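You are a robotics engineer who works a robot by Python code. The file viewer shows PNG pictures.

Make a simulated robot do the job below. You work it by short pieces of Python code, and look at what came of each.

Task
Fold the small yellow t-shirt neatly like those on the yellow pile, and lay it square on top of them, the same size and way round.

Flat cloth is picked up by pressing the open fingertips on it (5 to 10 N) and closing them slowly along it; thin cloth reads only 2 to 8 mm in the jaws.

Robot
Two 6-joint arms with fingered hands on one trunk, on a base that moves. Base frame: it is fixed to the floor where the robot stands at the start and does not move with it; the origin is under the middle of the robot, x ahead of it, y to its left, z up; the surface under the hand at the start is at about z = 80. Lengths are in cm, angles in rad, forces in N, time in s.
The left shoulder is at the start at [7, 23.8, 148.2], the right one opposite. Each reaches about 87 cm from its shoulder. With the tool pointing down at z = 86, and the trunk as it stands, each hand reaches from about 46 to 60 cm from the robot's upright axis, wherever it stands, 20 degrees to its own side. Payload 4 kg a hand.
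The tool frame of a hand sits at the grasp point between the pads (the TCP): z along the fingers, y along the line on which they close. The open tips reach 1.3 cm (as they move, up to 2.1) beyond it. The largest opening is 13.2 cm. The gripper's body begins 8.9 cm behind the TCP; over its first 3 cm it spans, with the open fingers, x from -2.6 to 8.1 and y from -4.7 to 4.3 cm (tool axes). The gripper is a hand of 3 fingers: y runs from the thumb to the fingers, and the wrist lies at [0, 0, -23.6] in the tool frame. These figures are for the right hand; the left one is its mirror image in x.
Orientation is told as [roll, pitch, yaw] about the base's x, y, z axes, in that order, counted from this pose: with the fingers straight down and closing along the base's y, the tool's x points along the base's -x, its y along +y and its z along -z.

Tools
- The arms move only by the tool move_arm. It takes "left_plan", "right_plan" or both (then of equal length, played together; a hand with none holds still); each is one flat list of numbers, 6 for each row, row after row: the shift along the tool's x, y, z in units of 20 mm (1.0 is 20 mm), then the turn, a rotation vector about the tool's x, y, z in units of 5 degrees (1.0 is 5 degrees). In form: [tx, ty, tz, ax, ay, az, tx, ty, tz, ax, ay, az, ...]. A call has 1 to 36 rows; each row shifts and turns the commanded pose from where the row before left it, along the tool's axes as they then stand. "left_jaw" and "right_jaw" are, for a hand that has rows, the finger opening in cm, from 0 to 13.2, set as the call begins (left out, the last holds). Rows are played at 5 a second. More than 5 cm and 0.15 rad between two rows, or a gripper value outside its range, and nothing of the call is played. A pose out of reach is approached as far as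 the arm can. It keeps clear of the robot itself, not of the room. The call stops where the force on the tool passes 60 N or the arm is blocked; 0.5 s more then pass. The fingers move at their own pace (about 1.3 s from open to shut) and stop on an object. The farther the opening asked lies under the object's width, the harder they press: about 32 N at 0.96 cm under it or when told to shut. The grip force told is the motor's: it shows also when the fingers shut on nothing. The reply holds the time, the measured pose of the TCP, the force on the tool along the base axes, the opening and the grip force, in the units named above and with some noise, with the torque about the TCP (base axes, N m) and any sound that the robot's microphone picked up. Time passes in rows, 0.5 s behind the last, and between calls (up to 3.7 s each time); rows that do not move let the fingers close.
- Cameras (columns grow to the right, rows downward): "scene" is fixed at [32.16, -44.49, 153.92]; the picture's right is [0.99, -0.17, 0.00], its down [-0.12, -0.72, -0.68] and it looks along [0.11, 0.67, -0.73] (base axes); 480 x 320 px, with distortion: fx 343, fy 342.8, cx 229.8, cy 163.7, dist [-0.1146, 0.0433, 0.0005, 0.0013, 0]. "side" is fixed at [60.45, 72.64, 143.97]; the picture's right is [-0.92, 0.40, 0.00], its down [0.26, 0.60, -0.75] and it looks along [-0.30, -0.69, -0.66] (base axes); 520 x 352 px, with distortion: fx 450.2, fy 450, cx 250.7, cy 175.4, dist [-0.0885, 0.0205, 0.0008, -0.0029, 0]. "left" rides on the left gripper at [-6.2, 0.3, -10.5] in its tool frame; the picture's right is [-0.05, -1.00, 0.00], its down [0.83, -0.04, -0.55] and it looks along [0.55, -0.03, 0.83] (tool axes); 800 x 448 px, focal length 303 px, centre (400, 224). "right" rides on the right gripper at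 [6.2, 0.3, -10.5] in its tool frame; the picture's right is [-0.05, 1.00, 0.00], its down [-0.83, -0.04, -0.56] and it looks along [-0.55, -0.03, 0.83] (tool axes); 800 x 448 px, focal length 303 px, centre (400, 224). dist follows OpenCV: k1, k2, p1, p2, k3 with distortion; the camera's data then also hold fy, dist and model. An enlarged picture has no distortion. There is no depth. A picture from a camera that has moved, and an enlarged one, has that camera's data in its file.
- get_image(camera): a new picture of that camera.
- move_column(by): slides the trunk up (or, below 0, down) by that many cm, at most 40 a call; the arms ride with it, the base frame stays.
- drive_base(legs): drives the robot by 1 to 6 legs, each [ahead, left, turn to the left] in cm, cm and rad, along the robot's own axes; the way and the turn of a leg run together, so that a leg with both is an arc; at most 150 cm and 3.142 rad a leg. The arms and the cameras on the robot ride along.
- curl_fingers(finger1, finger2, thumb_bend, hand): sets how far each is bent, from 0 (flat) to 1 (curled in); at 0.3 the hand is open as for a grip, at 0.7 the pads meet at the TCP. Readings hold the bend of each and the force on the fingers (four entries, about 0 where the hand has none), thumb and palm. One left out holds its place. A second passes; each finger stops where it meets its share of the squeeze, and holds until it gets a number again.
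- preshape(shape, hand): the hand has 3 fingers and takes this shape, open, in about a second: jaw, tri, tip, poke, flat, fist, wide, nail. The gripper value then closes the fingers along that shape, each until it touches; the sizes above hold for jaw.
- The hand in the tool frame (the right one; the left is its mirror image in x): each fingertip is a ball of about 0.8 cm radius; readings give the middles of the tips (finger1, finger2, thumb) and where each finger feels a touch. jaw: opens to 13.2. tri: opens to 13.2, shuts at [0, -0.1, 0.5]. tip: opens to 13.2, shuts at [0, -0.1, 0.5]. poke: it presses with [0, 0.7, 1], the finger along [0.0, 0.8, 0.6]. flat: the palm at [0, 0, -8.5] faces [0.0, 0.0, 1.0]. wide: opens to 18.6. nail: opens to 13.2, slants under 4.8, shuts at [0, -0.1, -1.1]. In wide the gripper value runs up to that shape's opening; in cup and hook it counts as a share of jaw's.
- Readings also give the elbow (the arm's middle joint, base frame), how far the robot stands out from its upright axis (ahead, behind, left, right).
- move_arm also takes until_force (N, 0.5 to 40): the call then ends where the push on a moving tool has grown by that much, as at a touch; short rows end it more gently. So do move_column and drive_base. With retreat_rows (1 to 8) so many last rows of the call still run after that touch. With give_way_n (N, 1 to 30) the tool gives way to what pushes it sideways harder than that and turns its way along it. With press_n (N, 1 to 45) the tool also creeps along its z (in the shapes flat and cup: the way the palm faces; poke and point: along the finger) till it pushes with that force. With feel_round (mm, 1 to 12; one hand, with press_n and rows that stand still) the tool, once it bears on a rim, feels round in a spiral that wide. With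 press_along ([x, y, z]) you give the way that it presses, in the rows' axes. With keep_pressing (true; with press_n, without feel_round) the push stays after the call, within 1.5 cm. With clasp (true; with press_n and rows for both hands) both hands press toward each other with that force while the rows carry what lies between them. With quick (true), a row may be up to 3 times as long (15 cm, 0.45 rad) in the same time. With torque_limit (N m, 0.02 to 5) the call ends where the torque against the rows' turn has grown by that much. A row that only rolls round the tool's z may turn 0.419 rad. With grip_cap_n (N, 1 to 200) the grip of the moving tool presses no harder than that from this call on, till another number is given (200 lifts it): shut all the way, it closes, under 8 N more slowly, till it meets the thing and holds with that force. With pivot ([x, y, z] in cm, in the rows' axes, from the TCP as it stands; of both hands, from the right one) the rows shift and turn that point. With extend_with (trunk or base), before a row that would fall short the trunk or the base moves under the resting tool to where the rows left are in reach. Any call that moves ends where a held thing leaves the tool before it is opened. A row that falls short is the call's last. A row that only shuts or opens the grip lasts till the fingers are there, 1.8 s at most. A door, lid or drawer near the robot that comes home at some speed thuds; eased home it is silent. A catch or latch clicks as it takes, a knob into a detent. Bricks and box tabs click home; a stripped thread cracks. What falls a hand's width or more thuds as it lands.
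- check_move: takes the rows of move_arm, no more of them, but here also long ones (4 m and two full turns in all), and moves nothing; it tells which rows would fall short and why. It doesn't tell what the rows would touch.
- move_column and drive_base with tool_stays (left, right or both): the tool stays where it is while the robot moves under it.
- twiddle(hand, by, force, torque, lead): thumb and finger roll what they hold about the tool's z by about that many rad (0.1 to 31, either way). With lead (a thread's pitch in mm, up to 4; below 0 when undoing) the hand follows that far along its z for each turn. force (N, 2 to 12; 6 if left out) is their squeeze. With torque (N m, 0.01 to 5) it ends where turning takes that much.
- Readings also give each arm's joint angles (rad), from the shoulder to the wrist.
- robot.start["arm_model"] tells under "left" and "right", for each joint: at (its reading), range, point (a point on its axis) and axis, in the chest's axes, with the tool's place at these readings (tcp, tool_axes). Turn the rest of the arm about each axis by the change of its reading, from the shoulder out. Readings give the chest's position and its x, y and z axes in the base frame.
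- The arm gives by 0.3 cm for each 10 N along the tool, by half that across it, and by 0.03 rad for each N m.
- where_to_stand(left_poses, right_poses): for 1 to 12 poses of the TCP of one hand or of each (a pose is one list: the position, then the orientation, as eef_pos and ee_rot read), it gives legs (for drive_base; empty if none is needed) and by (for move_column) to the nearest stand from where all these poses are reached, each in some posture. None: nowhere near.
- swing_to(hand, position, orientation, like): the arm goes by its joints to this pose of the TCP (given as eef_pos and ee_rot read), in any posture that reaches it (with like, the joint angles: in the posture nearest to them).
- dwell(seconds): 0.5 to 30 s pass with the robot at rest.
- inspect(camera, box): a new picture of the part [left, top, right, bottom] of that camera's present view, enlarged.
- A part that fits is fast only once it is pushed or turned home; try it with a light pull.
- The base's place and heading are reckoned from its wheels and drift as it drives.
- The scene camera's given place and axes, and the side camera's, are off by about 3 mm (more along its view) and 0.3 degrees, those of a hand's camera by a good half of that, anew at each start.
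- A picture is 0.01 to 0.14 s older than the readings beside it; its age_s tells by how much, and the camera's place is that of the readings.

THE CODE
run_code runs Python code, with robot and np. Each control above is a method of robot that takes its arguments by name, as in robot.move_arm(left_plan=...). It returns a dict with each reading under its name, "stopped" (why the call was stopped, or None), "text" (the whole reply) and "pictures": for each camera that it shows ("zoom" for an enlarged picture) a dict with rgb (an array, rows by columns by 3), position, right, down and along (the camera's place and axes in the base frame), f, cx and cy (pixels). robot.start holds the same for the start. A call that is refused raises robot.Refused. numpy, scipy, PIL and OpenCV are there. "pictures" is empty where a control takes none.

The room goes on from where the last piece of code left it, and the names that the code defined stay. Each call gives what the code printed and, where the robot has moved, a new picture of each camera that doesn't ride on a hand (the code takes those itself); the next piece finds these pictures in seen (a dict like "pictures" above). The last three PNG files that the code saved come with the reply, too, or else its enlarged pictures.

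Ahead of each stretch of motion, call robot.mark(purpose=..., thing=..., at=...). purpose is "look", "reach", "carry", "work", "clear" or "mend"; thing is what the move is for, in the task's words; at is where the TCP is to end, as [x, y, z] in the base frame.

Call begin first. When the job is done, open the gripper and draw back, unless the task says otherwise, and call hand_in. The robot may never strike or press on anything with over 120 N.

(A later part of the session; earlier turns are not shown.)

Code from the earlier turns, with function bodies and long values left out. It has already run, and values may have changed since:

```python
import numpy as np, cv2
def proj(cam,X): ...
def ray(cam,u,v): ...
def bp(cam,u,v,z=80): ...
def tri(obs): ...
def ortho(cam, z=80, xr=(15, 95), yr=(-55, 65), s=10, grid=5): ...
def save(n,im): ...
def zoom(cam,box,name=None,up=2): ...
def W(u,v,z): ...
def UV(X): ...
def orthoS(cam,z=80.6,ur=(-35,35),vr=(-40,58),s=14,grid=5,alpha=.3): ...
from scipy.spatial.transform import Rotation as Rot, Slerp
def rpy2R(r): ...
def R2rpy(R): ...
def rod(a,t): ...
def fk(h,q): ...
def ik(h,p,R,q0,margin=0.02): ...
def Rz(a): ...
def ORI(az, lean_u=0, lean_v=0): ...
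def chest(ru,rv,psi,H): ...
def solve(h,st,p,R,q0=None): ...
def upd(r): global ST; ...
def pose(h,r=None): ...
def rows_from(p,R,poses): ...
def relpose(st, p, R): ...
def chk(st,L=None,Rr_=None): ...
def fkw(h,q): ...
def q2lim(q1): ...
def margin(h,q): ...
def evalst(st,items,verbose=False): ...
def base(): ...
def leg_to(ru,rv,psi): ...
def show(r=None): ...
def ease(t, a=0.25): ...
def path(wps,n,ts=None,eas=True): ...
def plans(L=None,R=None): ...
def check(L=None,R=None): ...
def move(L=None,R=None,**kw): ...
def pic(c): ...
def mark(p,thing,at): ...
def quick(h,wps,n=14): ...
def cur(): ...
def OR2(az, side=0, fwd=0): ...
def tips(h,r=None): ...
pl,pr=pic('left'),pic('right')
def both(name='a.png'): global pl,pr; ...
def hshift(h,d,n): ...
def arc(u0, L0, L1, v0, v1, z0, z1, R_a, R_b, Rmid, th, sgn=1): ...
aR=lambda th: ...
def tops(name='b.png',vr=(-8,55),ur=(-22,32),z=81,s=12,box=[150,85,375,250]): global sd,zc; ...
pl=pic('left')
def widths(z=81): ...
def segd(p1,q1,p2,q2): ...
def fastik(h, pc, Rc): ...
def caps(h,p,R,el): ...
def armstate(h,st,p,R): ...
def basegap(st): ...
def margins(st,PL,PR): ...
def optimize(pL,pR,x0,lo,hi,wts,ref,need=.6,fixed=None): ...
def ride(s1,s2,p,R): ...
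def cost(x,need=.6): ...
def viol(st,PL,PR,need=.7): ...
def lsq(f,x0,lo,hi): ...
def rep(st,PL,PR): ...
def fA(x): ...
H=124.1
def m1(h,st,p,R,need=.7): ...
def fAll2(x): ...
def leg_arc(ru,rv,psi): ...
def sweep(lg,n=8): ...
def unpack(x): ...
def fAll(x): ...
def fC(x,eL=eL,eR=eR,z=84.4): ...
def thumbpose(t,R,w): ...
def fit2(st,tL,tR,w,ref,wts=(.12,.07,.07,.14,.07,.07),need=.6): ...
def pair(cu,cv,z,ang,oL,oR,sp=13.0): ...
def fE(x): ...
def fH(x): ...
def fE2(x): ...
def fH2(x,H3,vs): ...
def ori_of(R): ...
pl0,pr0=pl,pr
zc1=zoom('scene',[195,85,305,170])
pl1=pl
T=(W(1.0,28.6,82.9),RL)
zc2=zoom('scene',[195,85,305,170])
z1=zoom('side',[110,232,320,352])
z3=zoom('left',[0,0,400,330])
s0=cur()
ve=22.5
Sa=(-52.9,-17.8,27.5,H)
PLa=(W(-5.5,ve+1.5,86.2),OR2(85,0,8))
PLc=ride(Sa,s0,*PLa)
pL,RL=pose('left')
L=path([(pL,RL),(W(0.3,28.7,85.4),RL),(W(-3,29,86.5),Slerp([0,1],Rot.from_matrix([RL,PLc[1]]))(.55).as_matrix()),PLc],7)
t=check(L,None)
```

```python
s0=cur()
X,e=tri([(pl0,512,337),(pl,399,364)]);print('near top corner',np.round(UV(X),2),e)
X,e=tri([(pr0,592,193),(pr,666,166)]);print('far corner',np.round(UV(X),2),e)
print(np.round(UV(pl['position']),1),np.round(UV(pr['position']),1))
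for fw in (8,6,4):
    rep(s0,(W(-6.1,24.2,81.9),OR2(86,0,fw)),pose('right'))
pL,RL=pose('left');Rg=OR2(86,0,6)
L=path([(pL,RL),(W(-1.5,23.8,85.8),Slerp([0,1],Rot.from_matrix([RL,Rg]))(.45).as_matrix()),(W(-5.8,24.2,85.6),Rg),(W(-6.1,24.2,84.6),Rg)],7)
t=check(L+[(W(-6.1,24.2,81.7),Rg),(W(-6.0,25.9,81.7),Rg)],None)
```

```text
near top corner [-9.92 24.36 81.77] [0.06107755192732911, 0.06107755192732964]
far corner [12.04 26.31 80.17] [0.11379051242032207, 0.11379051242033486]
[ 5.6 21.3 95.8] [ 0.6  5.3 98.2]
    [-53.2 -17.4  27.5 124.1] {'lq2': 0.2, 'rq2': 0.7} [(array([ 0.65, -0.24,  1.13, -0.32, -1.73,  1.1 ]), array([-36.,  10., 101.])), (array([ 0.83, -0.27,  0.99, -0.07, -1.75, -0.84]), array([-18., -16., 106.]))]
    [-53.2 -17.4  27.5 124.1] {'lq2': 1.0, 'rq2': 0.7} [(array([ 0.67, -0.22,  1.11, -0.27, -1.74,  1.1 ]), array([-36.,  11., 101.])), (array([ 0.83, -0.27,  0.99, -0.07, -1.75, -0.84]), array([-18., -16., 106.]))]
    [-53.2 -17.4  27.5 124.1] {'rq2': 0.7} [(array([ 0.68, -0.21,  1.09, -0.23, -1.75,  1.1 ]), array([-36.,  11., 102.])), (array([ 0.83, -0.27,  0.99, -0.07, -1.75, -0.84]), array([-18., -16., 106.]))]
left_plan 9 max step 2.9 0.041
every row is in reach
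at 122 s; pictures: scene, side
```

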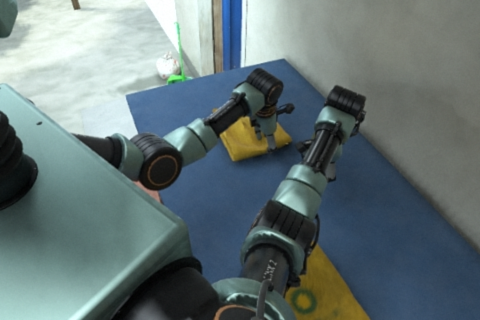

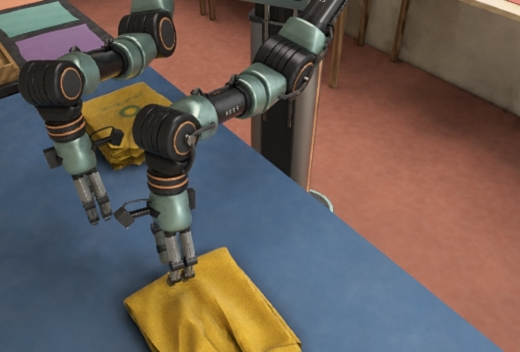

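```python
mark('reach','small yellow t-shirt',W(-6.1,24.2,81.9))
L=path([(pL,RL),(W(-1.5,23.8,85.8),Slerp([0,1],Rot.from_matrix([RL,Rg]))(.45).as_matrix()),(W(-5.8,24.2,85.7),Rg),(W(-6.1,24.2,85.0),Rg)],7)
move(L,None)
print(tips('left'))
pl2=pl;both()
zc3=zoom('scene',[205,115,285,175]);z1=zoom('side',[170,220,290,310])
save('b.png',cv2.resize(np.hstack([zc3['rgb'][:320],cv2.resize(z1['rgb'],(int(z1['rgb'].shape[1]*320/z1['rgb'].shape[0]),320))]),None,fx=1.7,fy=1.7,interpolation=cv2.INTER_CUBIC))
save('c.png',np.hstack([orthoS(pl,z=81.0,ur=(-14,6),vr=(16,40),s=30,grid=2),orthoS(pl,z=83,ur=(-14,6),vr=(16,40),s=30,grid=2)]))
```

```text
t 123.7 stopped None
  left [-6.16 24.27 84.97] F [-0.3, 0.0, -1.0] w 3.67 gf 0.0 ff [0.0, 0.1, 0.0, 0.0, 0.1, 0.0] q [0.668, -0.23, 0.0, 1.218, -0.29, -1.841, 1.077]
  right [ 6.86  6.01 87.61] F [-0.2, -0.1, 0.1] w 4.58 gf 0.0 ff [0.1, 0.1, 0.0, 0.0, 0.0, 0.2] q [0.819, -0.281, 0.0, 1.019, -0.087, -1.763, -0.836]
  base [-53.24 -17.37] 27.52 chest z 124.13
[[-4.77 26.95 84.64]
 [-7.11 27.01 84.63]
 [-6.37 21.6  84.26]]
at 124 s; pictures: scene, side, a.png, b.png, c.png
```

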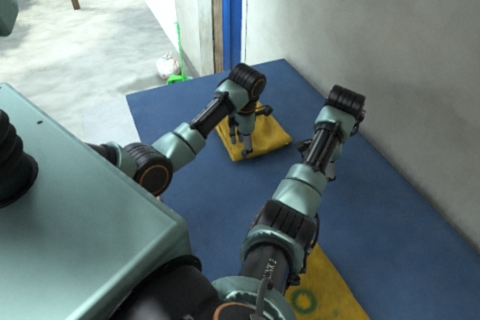

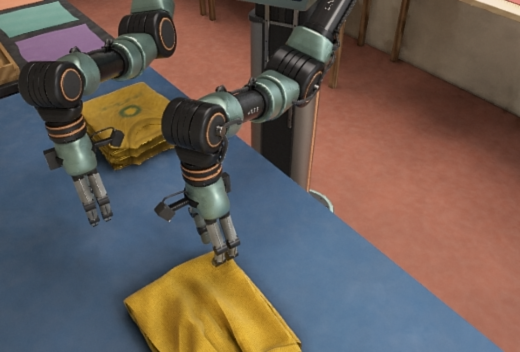

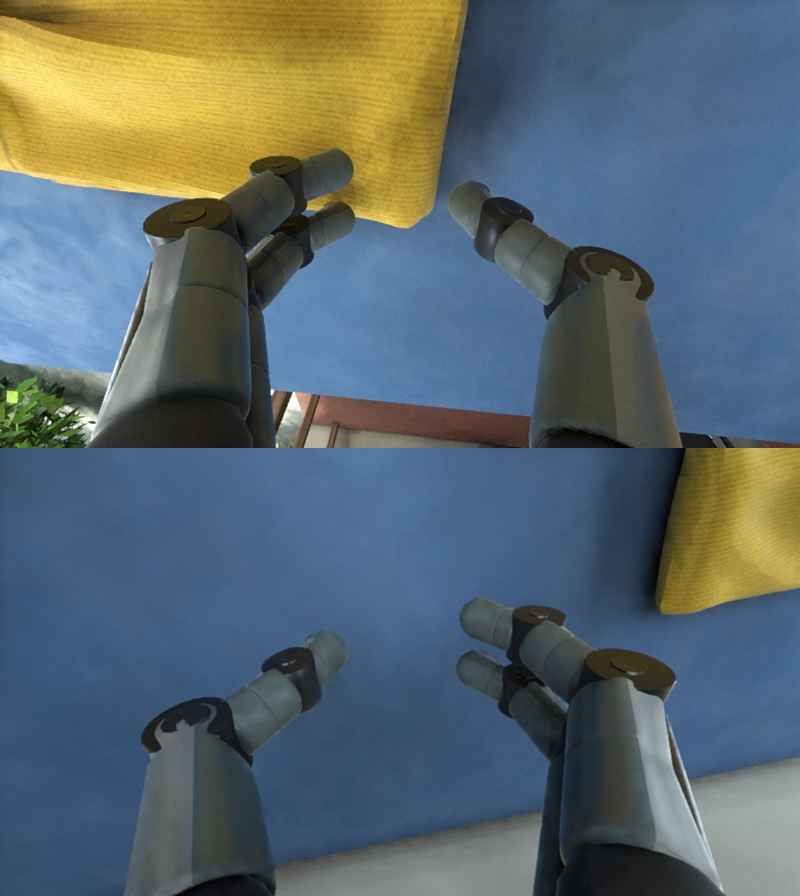

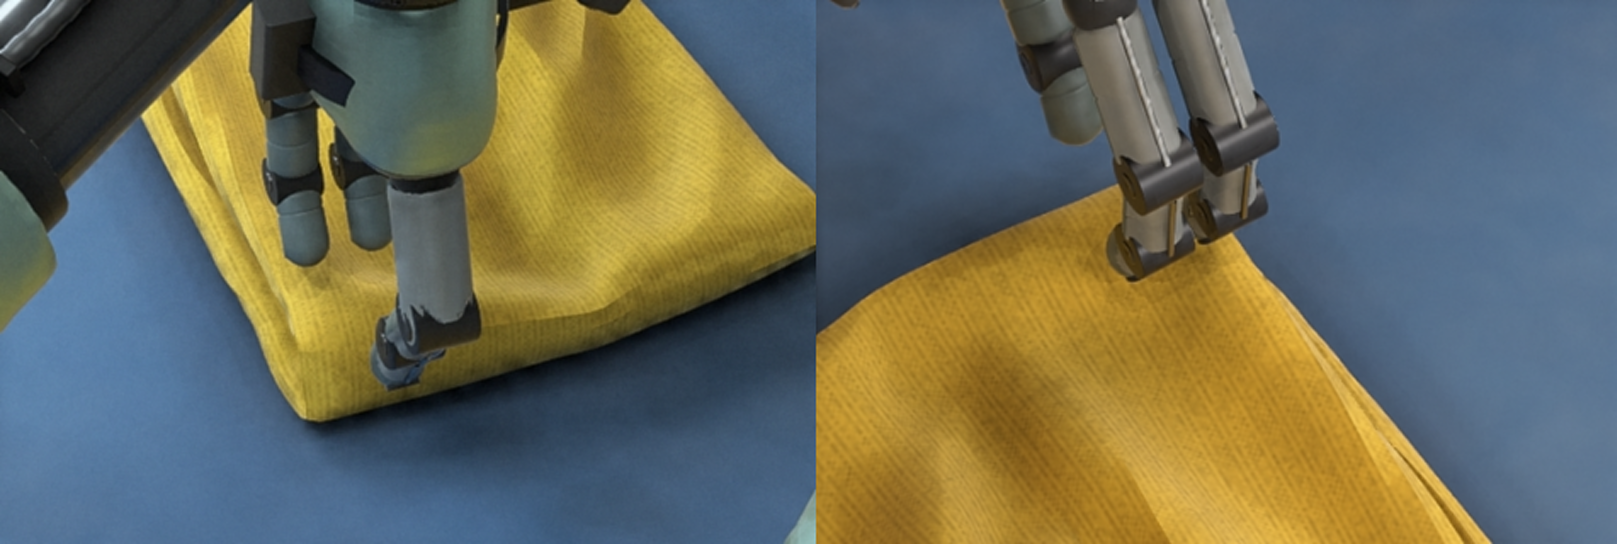

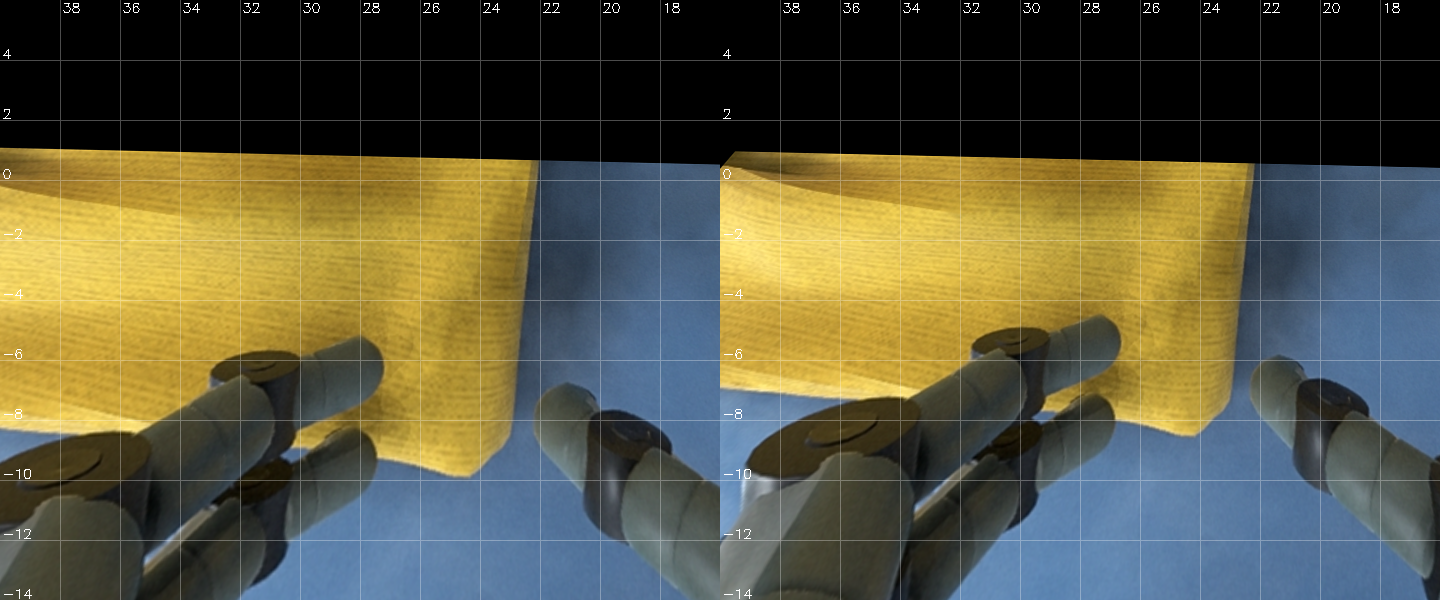

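```python
pL,RL=pose('left')
T=(W(-5.6,24.1,81.9),Rg)
L=path([(pL,RL),(W(-5.7,24.1,84.0),Rg),T],5)
r=move(L,None,until_force=5)
print(tips('left'))
if r['stopped'] is None or 'force' in r['stopped'] or 'push' in r['stopped']:
    r=upd(robot.move_arm(left_plan=[0]*18,press_n=6));show();print(tips('left'))
both()
zc3=zoom('scene',[205,115,285,175]);z1=zoom('side',[170,220,290,310])
save('b.png',cv2.resize(np.hstack([zc3['rgb'][:320],cv2.resize(z1['rgb'],(int(z1['rgb'].shape[1]*320/z1['rgb'].shape[0]),320))]),None,fx=1.7,fy=1.7,interpolation=cv2.INTER_CUBIC))
```

```text
t 125.4 stopped None
  left [-5.58 24.09 82.  ] F [-0.2, -0.3, 3.3] w 3.7 gf 0.0 ff [0.1, 0.0, 0.0, 0.0, 0.0, 0.1] q [0.665, -0.227, 0.0, 1.124, -0.283, -1.747, 1.103]
  right [ 6.83  5.99 87.63] F [0.2, -0.1, 0.3] w 4.58 gf 0.0 ff [0.1, 0.0, 0.0, 0.0, 0.0, 0.1] q [0.819, -0.281, 0.0, 1.019, -0.087, -1.763, -0.836]
  base [-53.24 -17.37] 27.52 chest z 124.14
[[-4.27 26.69 81.81]
 [-6.6  26.94 81.78]
 [-5.78 21.42 81.29]]
t 126.4 stopped None
  left [-5.54 24.13 81.88] F [-1.1, -0.7, 5.1] w 3.78 gf 0.0 ff [0.0, 0.0, 0.0, 0.0, 0.1, 0.0] q [0.667, -0.227, 0.0, 1.119, -0.284, -1.74, 1.105]
  right [ 6.82  5.97 87.64] F [-0.1, -0.1, 0.1] w 4.58 gf 0.0 ff [0.1, 0.0, 0.0, 0.0, 0.0, 0.0] q [0.819, -0.281, 0.0, 1.018, -0.087, -1.761, -0.836]
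  base [-53.24 -17.37] 27.52 chest z 124.14
[[-4.23 26.73 81.7 ]
 [-6.56 26.99 81.67]
 [-5.74 21.46 81.16]]
at 126 s; pictures: scene, side, a.png, b.png
```

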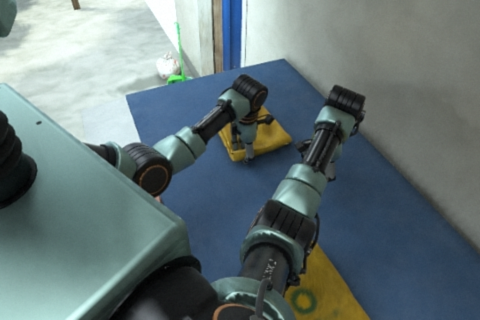

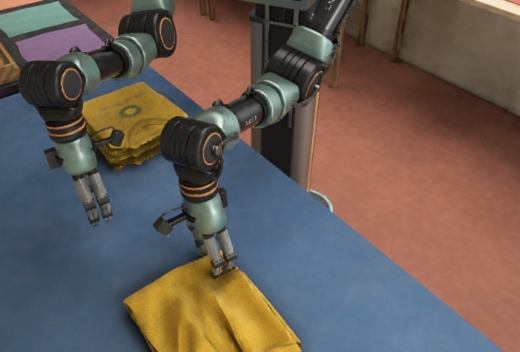

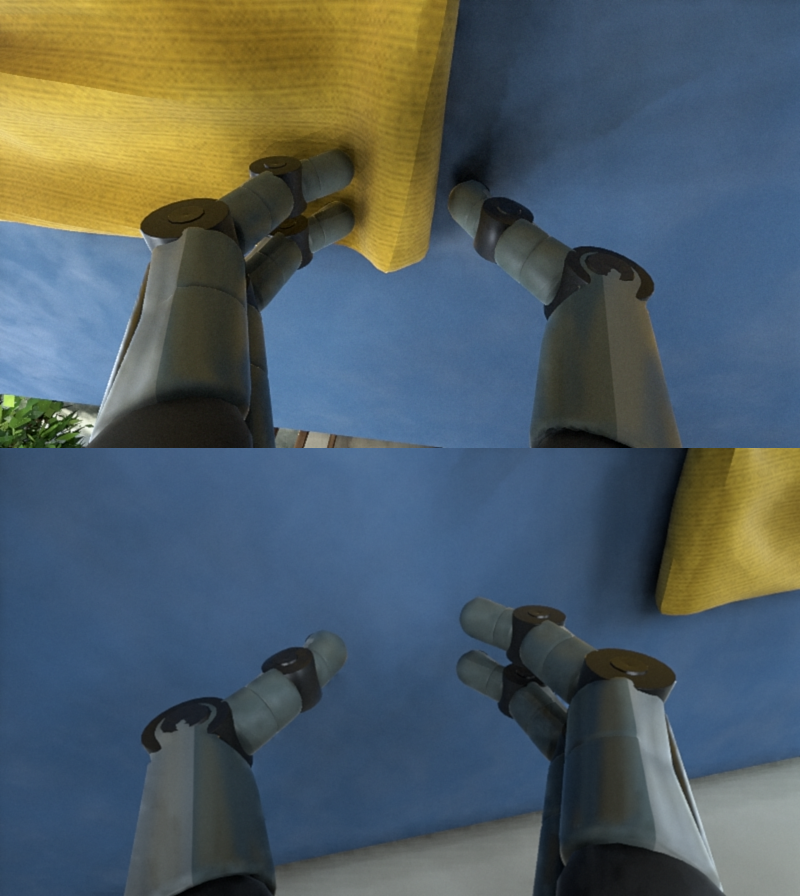

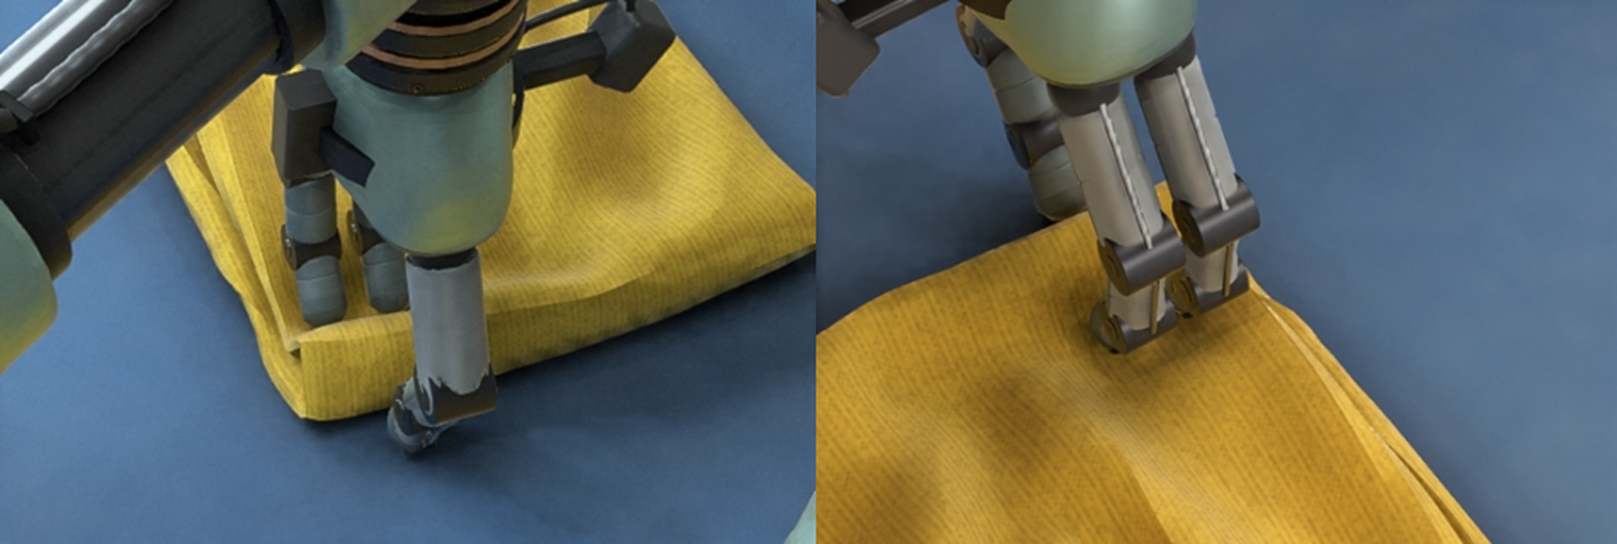

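```python
mark('work','small yellow t-shirt',W(-5.5,25.6,81.8))
r=upd(robot.move_arm(left_plan=hshift('left',1.5,3)*3+[0]*24,left_jaw=0,press_n=6,grip_cap_n=7.5));show();print(tips('left'))
if r['stopped'] is None:
    r=upd(robot.move_arm(left_plan=[0]*12,left_jaw=0,grip_cap_n=14));show();print(tips('left'))
both()
zc3=zoom('scene',[205,115,285,175]);z1=zoom('side',[170,220,290,310])
save('b.png',cv2.resize(np.hstack([zc3['rgb'][:320],cv2.resize(z1['rgb'],(int(z1['rgb'].shape[1]*320/z1['rgb'].shape[0]),320))]),None,fx=1.7,fy=1.7,interpolation=cv2.INTER_CUBIC))
```

```text
t 128.3 stopped None
  left [-5.39 25.73 82.11] F [-0.7, 0.9, 6.6] w 0.53 gf 7.4 ff [0.1, 0.0, 0.1, 0.1, 0.1, 0.0] q [0.698, -0.192, 0.0, 1.079, -0.248, -1.733, 1.1]
  right [ 6.82  5.99 87.64] F [-0.2, 0.1, 0.0] w 4.58 gf 0.0 ff [0.1, 0.0, 0.0, 0.1, 0.0, 0.0] q [0.82, -0.281, 0.0, 1.016, -0.087, -1.761, -0.836]
  base [-53.23 -17.36] 27.52 chest z 124.13
[[-4.13 26.85 81.57]
 [-6.54 27.05 81.62]
 [-5.4  24.2  81.49]]
t 128.9 stopped None
  left [-5.38 25.7  82.06] F [-0.2, 0.2, 5.9] w 0.63 gf 13.5 ff [0.0, 0.0, 0.1, 0.0, 0.1, 0.0] q [0.698, -0.192, 0.0, 1.079, -0.246, -1.733, 1.098]
  right [ 6.83  5.97 87.65] F [-0.4, 0.0, 0.1] w 4.58 gf 0.0 ff [0.0, 0.1, 0.1, 0.1, 0.0, 0.0] q [0.819, -0.281, 0.0, 1.018, -0.087, -1.761, -0.836]
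  base [-53.24 -17.37] 27.52 chest z 124.13
[[-4.14 26.72 81.73]
 [-6.56 26.68 81.66]
 [-5.46 24.49 81.54]]
at 129 s; pictures: scene, side, a.png, b.png
```

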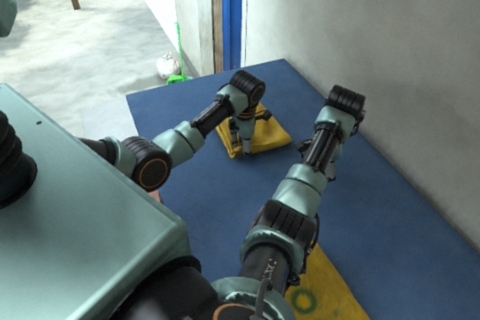

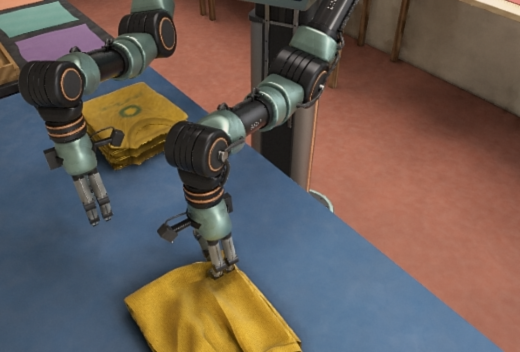

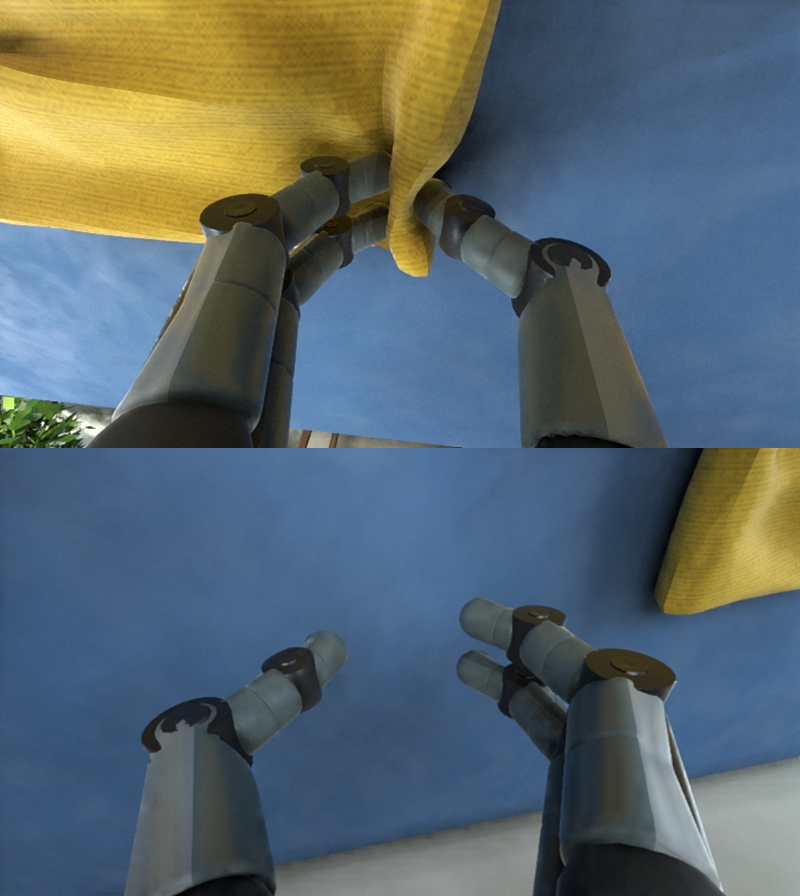

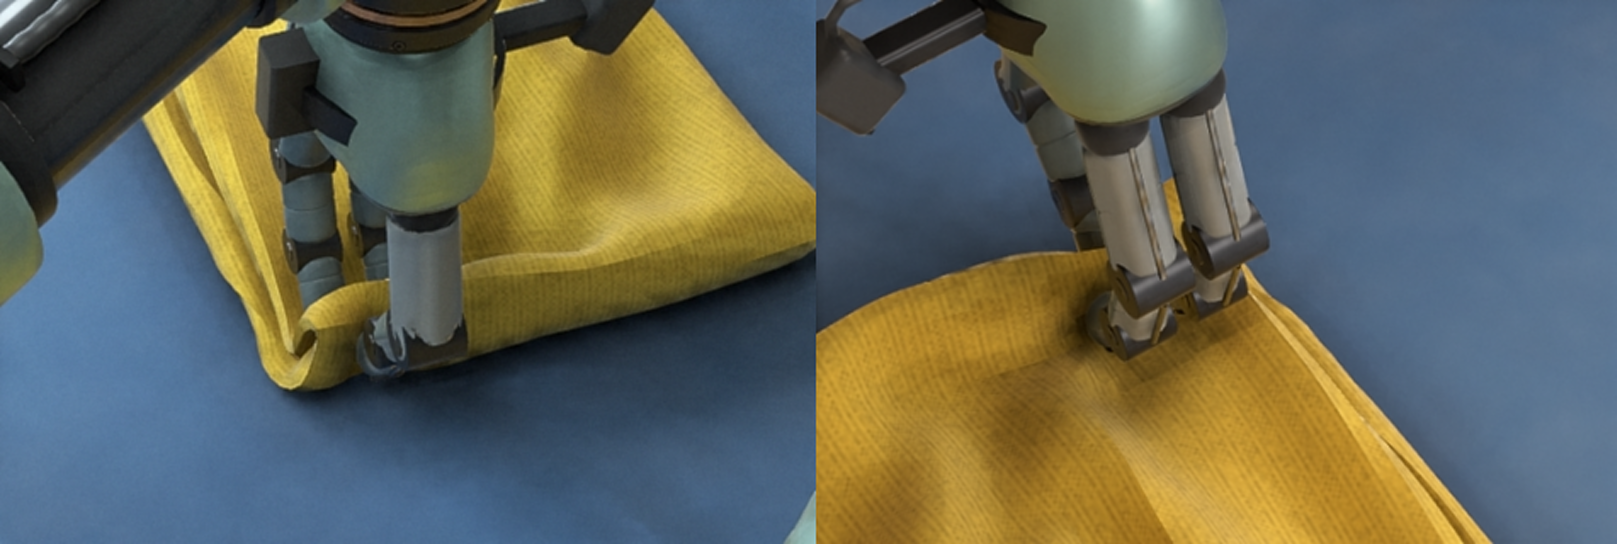

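```python
s0=cur();print(s0)
uR=8.0;vP=25.7
def f(x):
    st=(x[0],x[1],x[2],H)
    PL=(W(-5.4,vP,83.4),OR2(*x[3:6]))
    out=[]
    for v,z in ((24.1,85.5),(24.1,81.9),(vP,81.9)):
        out+=viol(st,PL,(W(uR,v,z),OR2(*x[6:9])))
    out+=[.05*(x[3]-88),.04*x[4],.03*x[5],.15*(x[6]-92),.3*x[7],.3*(x[8]-6),.02*(x[0]-s0[0]),.02*(x[1]-s0[1]),.02*(x[2]-s0[2])]
    return out
x,c=lsq(f,[-49,-9.3,34,86,-6,-22,92,0,8],[-70,-40,0,60,-40,-50,70,-20,-10],[-35,20,70,110,40,30,110,20,20]);print(np.round(x,1),c)
xB=x;Sb=(*x[:3],H)
for v,z in ((24.1,85.5),(24.1,81.9),(vP,81.9)): rep(Sb,(W(-5.4,vP,83.4),OR2(*x[3:6])),(W(uR,v,z),OR2(*x[6:9])))
print(np.round(UV(ride(s0,Sb,*pose('right'))[0]),1),ori_of(ride(s0,Sb,*pose('right'))[1]))
for t in np.linspace(0,1,5):
    st=tuple(np.array(s0)*(1-t)+np.array(Sb)*t)
    rep(st,(W(-5.4,vP,83.4),OR2(*x[3:6])),ride(s0,st,*pose('right')))
```

```text
(np.float64(-53.23638697042829), np.float64(-17.372207756494632), np.float64(27.52377813136694), 124.13)
[-47.8 -10.   36.6  88.2  -5.  -24.6  92.3   0.1   6.3] 0.6601001261465266
    [-47.8 -10.   36.6 124.1] {'lq2': 0.7, 'rq2': 0.7} [(array([ 0.67, -0.23,  1.08,  0.25, -1.89,  1.14]), array([-35.,  20., 102.])), (array([ 0.9 , -0.28,  0.8 , -0.1 , -1.64, -0.77]), array([-13.,  -2., 107.]))]
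    [-47.8 -10.   36.6 124.1] {'lq2': 0.7, 'rq2': 1.1} [(array([ 0.67, -0.23,  1.08,  0.25, -1.89,  1.14]), array([-35.,  20., 102.])), (array([ 0.9 , -0.27,  0.68, -0.09, -1.52, -0.76]), array([-12.,  -3., 107.]))]
    [-47.8 -10.   36.6 124.1] {'lq2': 0.7, 'rq4': 0.7, 'gap': 0.7} [(array([ 0.67, -0.23,  1.08,  0.25, -1.89,  1.14]), array([-35.,  20., 102.])), (array([ 1.  , -0.28,  0.49, -0.08, -1.43, -0.73]), array([-11.,  -1., 110.]))]
[ 7.8 22.5 87.6] [94.7  0.3  8. ]
    [-53.2 -17.4  27.5 124.1] {'rq2': 0.6} [(array([ 0.9 ,  0.03,  0.71,  0.44, -1.74,  1.1 ]), array([-35.,  20., 107.])), (array([ 0.83, -0.27,  0.99, -0.08, -1.75, -0.84]), array([-18., -16., 106.]))]
    [-51.9 -15.5  29.8 124.1] {'rq2': 0.6} [(array([ 0.83, -0.03,  0.83,  0.4 , -1.79,  1.12]), array([-35.,  20., 105.])), (array([ 0.83, -0.27,  0.99, -0.08, -1.75, -0.84]), array([-17., -13., 106.]))]
    [-50.5 -13.7  32.1 124.1] {'rq2': 0.6} [(array([ 0.78, -0.09,  0.93,  0.36, -1.83,  1.14]), array([-35.,  20., 104.])), (array([ 0.83, -0.27,  0.99, -0.08, -1.75, -0.84]), array([-16., -10., 106.]))]
    [-49.2 -11.9  34.4 124.1] {'rq2': 0.6} [(array([ 0.72, -0.16,  1.01,  0.31, -1.86,  1.15]), array([-35.,  20., 102.])), (array([ 0.83, -0.27,  0.99, -0.08, -1.75, -0.84]), array([-14.,  -7., 106.]))]
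    [-47.8 -10.   36.6 124.1] {'lq2': 0.7, 'rq2': 0.6} [(array([ 0.67, -0.23,  1.08,  0.25, -1.89,  1.14]), array([-35.,  20., 102.])), (array([ 0.83, -0.27,  0.99, -0.08, -1.75, -0.84]), array([-13.,  -3., 106.]))]
at 129 s; pictures: none, as the robot has not moved
```

```python
pL,RL=pose('left')
T=(W(-5.4,vP,83.4),OR2(88,-5,-24.6))
L=path([(pL,RL),(W(-5.4,vP,82.9),Slerp([0,1],Rot.from_matrix([RL,T[1]]))(.3).as_matrix()),T],9,ts=[0,.3,1])
t=check(L,None)
if 'short' not in t:
    mark('reach','small yellow t-shirt',W(uR,24.1,81.9))
    r=move(L,None)
    if r['stopped'] is None:
        lg=leg_arc(*Sb[:3]);print(lg)
        upd(robot.drive_base(legs=[lg],tool_stays='left'));show()
    both();tops(vr=(15,55),ur=(-14,16),z=82,s=19)
    save('c.png',np.hstack([orthoS(pr,z=81.0,ur=(-8,16),vr=(16,40),s=28,grid=2),orthoS(pr,z=83,ur=(-8,16),vr=(16,40),s=28,grid=2)]))
    print(tips('right'),np.round(UV(pr['position']),1))
```

```text
left_plan 9 max step 0.36 0.077
every row is in reach
t 132.0 stopped None
  left [-5.43 25.53 83.1 ] F [-0.4, 0.3, 0.8] w 0.57 gf 14.5 ff [0.0, 0.0, 0.1, 0.1, 0.0, 0.1] q [0.86, 0.037, 0.0, 0.778, 0.447, -1.77, 1.107]
  right [ 6.84  6.04 87.62] F [-0.4, -0.2, 0.1] w 4.58 gf 0.0 ff [0.0, 0.0, 0.0, 0.0, 0.0, 0.0] q [0.817, -0.281, 0.0, 1.021, -0.087, -1.763, -0.836]
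  base [-53.24 -17.37] 27.52 chest z 124.13
[8.521680844973476, 3.3432135283341298, 0.15904651026033723]
t 134.7 stopped None
  left [-5.43 25.87 83.14] F [-0.2, -0.3, 0.7] w 0.55 gf 14.1 ff [0.0, 0.0, 0.0, 0.0, 0.1, 0.0] q [0.648, -0.234, 0.0, 1.122, 0.246, -1.911, 1.136]
  right [ 7.87 22.96 87.61] F [0.1, 0.0, 0.2] w 4.58 gf 0.0 ff [0.0, 0.0, 0.0, 0.0, 0.0, 0.0] q [0.817, -0.281, 0.0, 1.021, -0.087, -1.763, -0.836]
  base [-47.41  -9.84] 36.75 chest z 124.13
[[ 6.39 25.84 87.59]
 [ 8.8  26.13 87.55]
 [ 8.19 19.85 86.81]] [ 1.8 21.4 98.2]
at 135 s; pictures: scene, side, a.png, b.png, c.png
```

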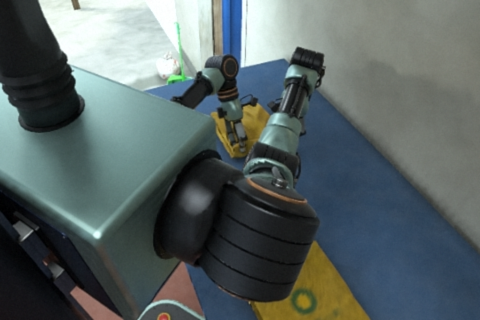

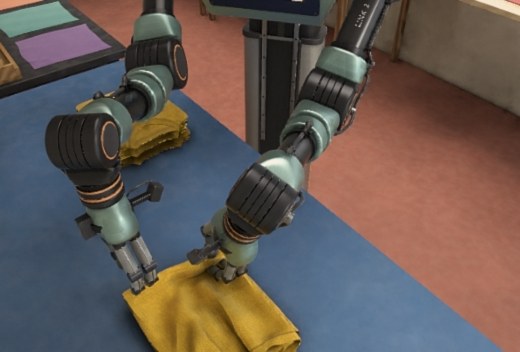

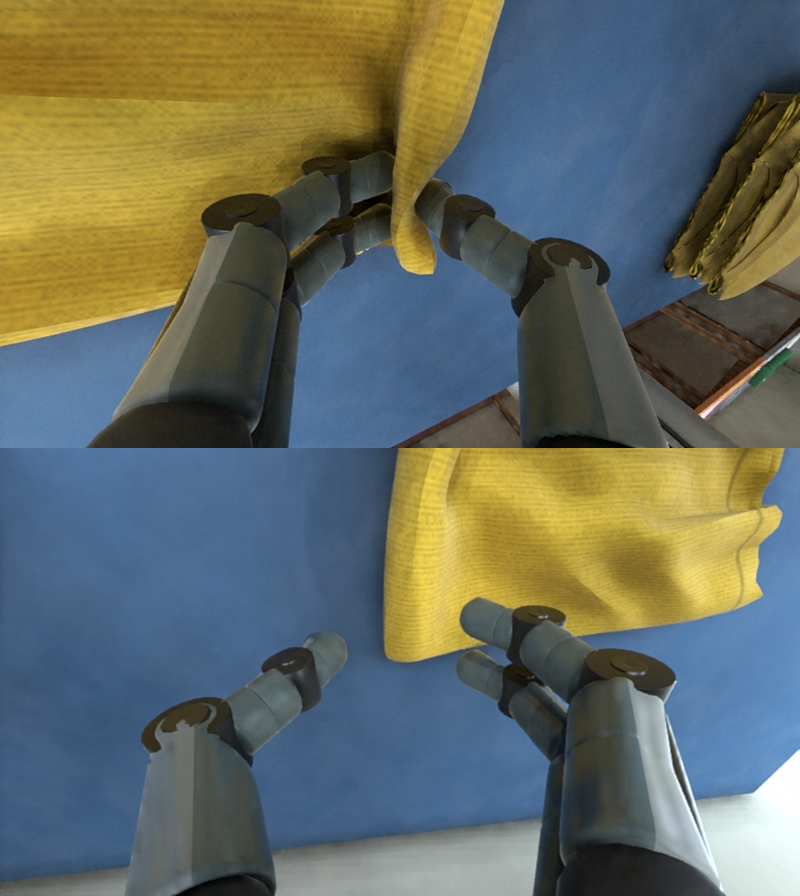

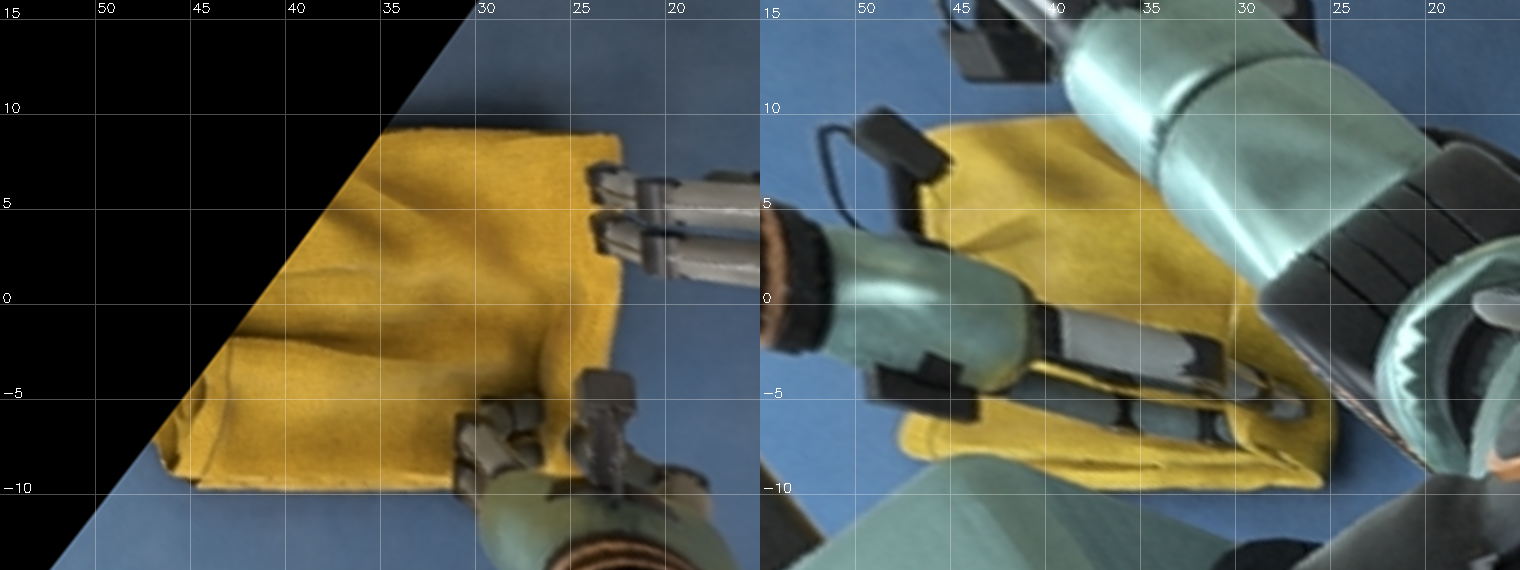

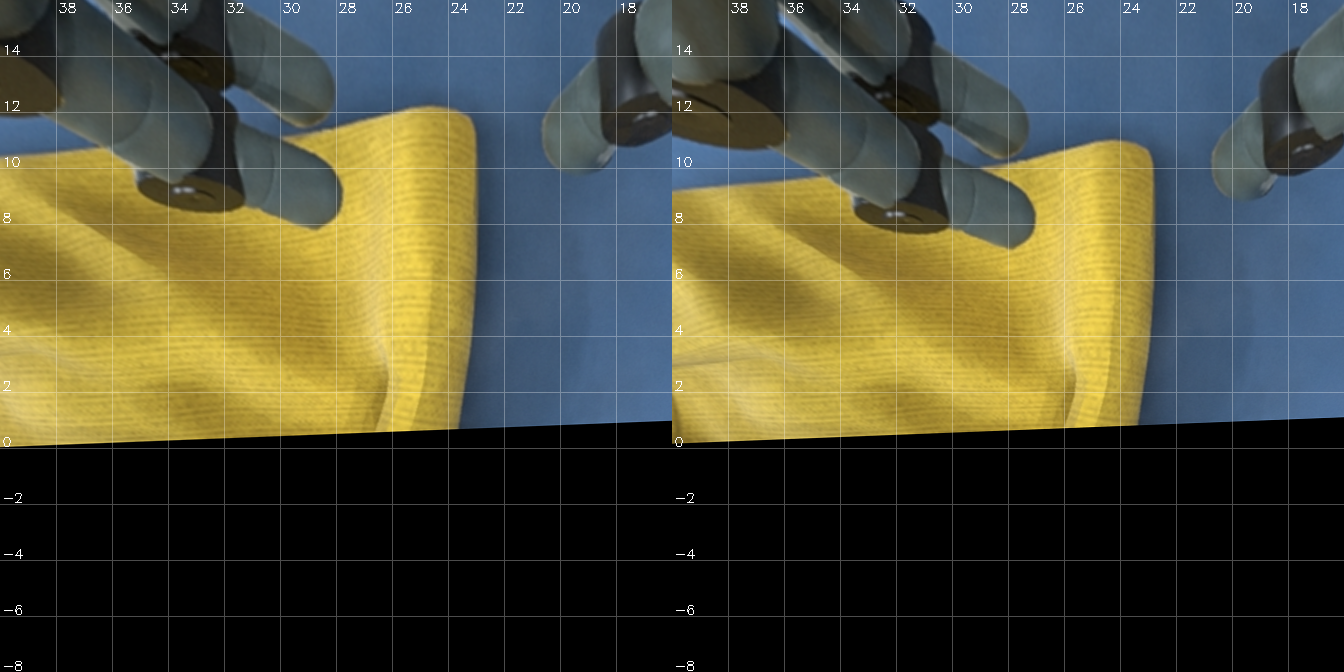

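```python
pR,RR=pose('right');Rg2=OR2(92,0,6)
T=(W(7.7,24.2,81.9),Rg2)
L=path([(pR,RR),(W(7.7,24.1,85.3),Rg2),T],7)
t=check(None,L+[(W(7.7,25.7,81.8),Rg2)])
if 'short' not in t:
    mark('reach','small yellow t-shirt',T[0])
    r=move(None,L,right_jaw=3.8,until_force=5)
    print(tips('right'))
    if abs(UV(pose('right')[0])[2]-82)<.5:
        r=upd(robot.move_arm(right_plan=[0]*18,press_n=6));show();print(tips('right'))
    both()
    z1=zoom('side',[100,235,260,352])
    save('b.png',cv2.resize(z1['rgb'],None,fx=1.7,fy=1.7,interpolation=cv2.INTER_CUBIC))
```

```text
right_plan 8 max step 1.5 0.025
every row is in reach
t 137.8 stopped None
  left [-5.42 25.89 83.12] F [-0.3, -0.3, 0.9] w 0.55 gf 13.7 ff [0.1, 0.0, 0.0, 0.0, 0.0, 0.0] q [0.648, -0.232, 0.0, 1.119, 0.246, -1.909, 1.136]
  right [ 7.75 24.27 81.99] F [0.0, 0.2, 1.9] w 3.84 gf 0.0 ff [0.0, 0.0, 0.1, 0.0, 0.0, 0.0] q [0.855, -0.288, 0.0, 0.773, -0.117, -1.566, -0.761]
  base [-47.42  -9.85] 36.75 chest z 124.13
[[ 6.48 26.98 81.71]
 [ 8.85 27.05 81.76]
 [ 7.88 21.47 81.26]]
t 138.7 stopped None
  left [-5.44 25.87 83.15] F [-0.2, -0.3, 0.9] w 0.55 gf 14.4 ff [0.0, 0.0, 0.0, 0.0, 0.0, 0.0] q [0.649, -0.232, 0.0, 1.119, 0.246, -1.909, 1.136]
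  right [ 7.75 24.29 81.86] F [0.1, -0.7, 5.9] w 3.76 gf 0.0 ff [0.1, 0.0, 0.0, 0.1, 0.0, 0.0] q [0.859, -0.288, 0.0, 0.761, -0.115, -1.557, -0.761]
  base [-47.42  -9.85] 36.75 chest z 124.14
[[ 6.49 27.   81.58]
 [ 8.85 27.07 81.63]
 [ 7.89 21.49 81.13]]
at 139 s; pictures: scene, side, a.png, b.png
```

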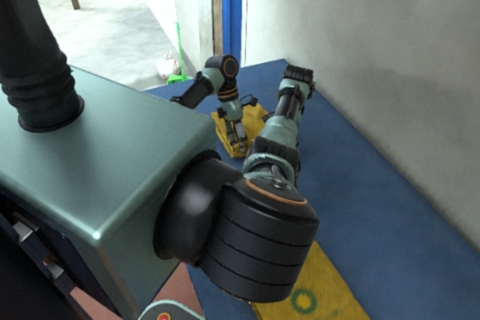

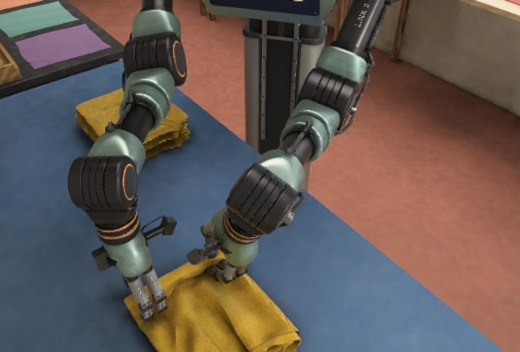

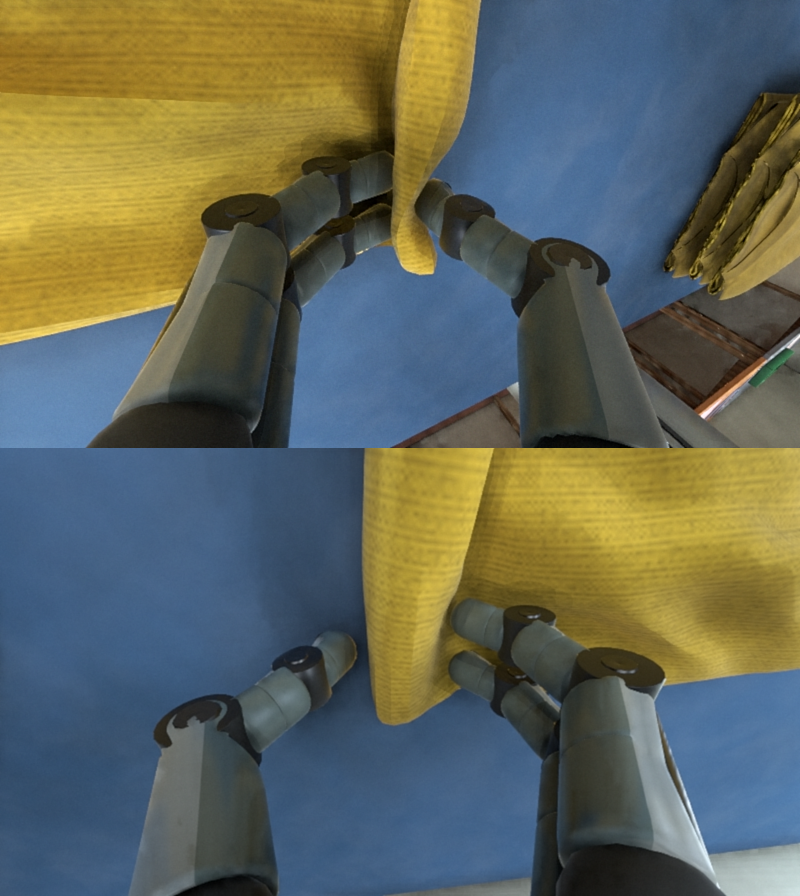

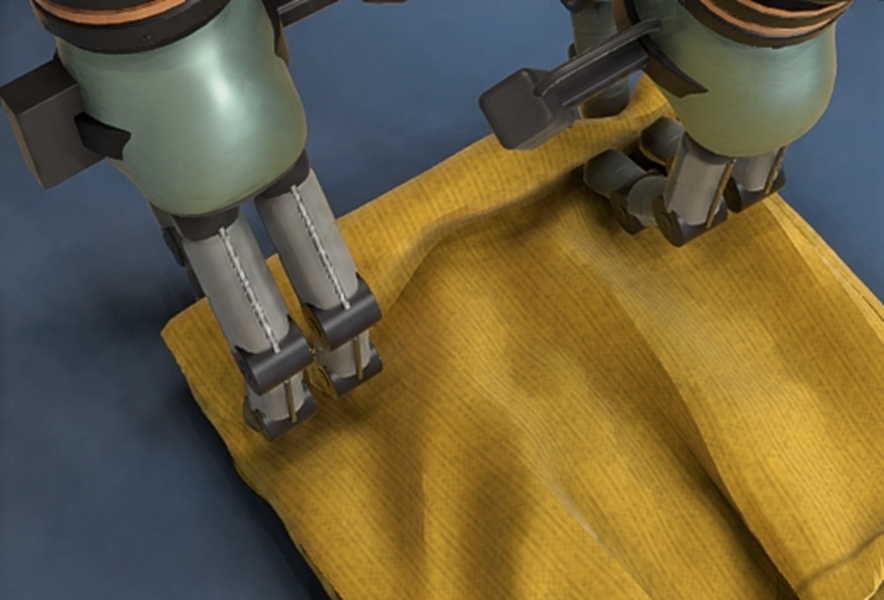

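```python
mark('work','small yellow t-shirt',W(7.7,25.8,82))
r=upd(robot.move_arm(right_plan=hshift('right',1.5,3)*3+[0]*24,right_jaw=0,press_n=6,grip_cap_n=7.5));show();print(tips('right'))
if r['stopped'] is None:
    r=upd(robot.move_arm(right_plan=[0]*12,right_jaw=0,grip_cap_n=14));show();print(tips('right'),tips('left'))
both()
z1=zoom('side',[100,235,320,352])
save('b.png',cv2.resize(z1['rgb'],None,fx=2,fy=2,interpolation=cv2.INTER_CUBIC))
```

```text
t 140.6 stopped None
  left [-5.44 25.92 83.14] F [-0.4, 0.0, 0.9] w 0.55 gf 13.8 ff [0.1, 0.0, 0.0, 0.1, 0.0, 0.0] q [0.649, -0.232, 0.0, 1.119, 0.248, -1.909, 1.136]
  right [ 7.65 25.92 82.11] F [-0.1, 1.1, 6.4] w 0.48 gf 7.2 ff [0.0, 0.0, 0.1, 0.1, 0.0, 0.1] q [0.935, -0.298, 0.0, 0.625, -0.105, -1.499, -0.731]
  base [-47.42  -9.85] 36.75 chest z 124.13
[[ 6.34 26.93 81.64]
 [ 8.84 27.12 81.73]
 [ 7.71 24.5  81.46]]
t 141.3 stopped None
  left [-5.44 25.9  83.15] F [-0.3, -0.4, 0.8] w 0.55 gf 14.3 ff [0.0, 0.2, 0.0, 0.1, 0.1, 0.1] q [0.649, -0.232, 0.0, 1.119, 0.248, -1.909, 1.136]
  right [ 7.65 25.88 82.07] F [-0.5, 1.0, 5.9] w 0.61 gf 14.0 ff [0.1, 0.1, 0.0, 0.1, 0.0, 0.0] q [0.935, -0.298, 0.0, 0.625, -0.106, -1.499, -0.731]
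  base [-47.42  -9.85] 36.75 chest z 124.13
[[ 6.43 26.73 81.67]
 [ 8.82 26.93 81.61]
 [ 7.73 24.73 81.52]] [[-4.13 26.47 82.35]
 [-6.57 26.42 82.17]
 [-5.46 24.59 83.33]]
at 142 s; pictures: scene, side, a.png, b.png
```

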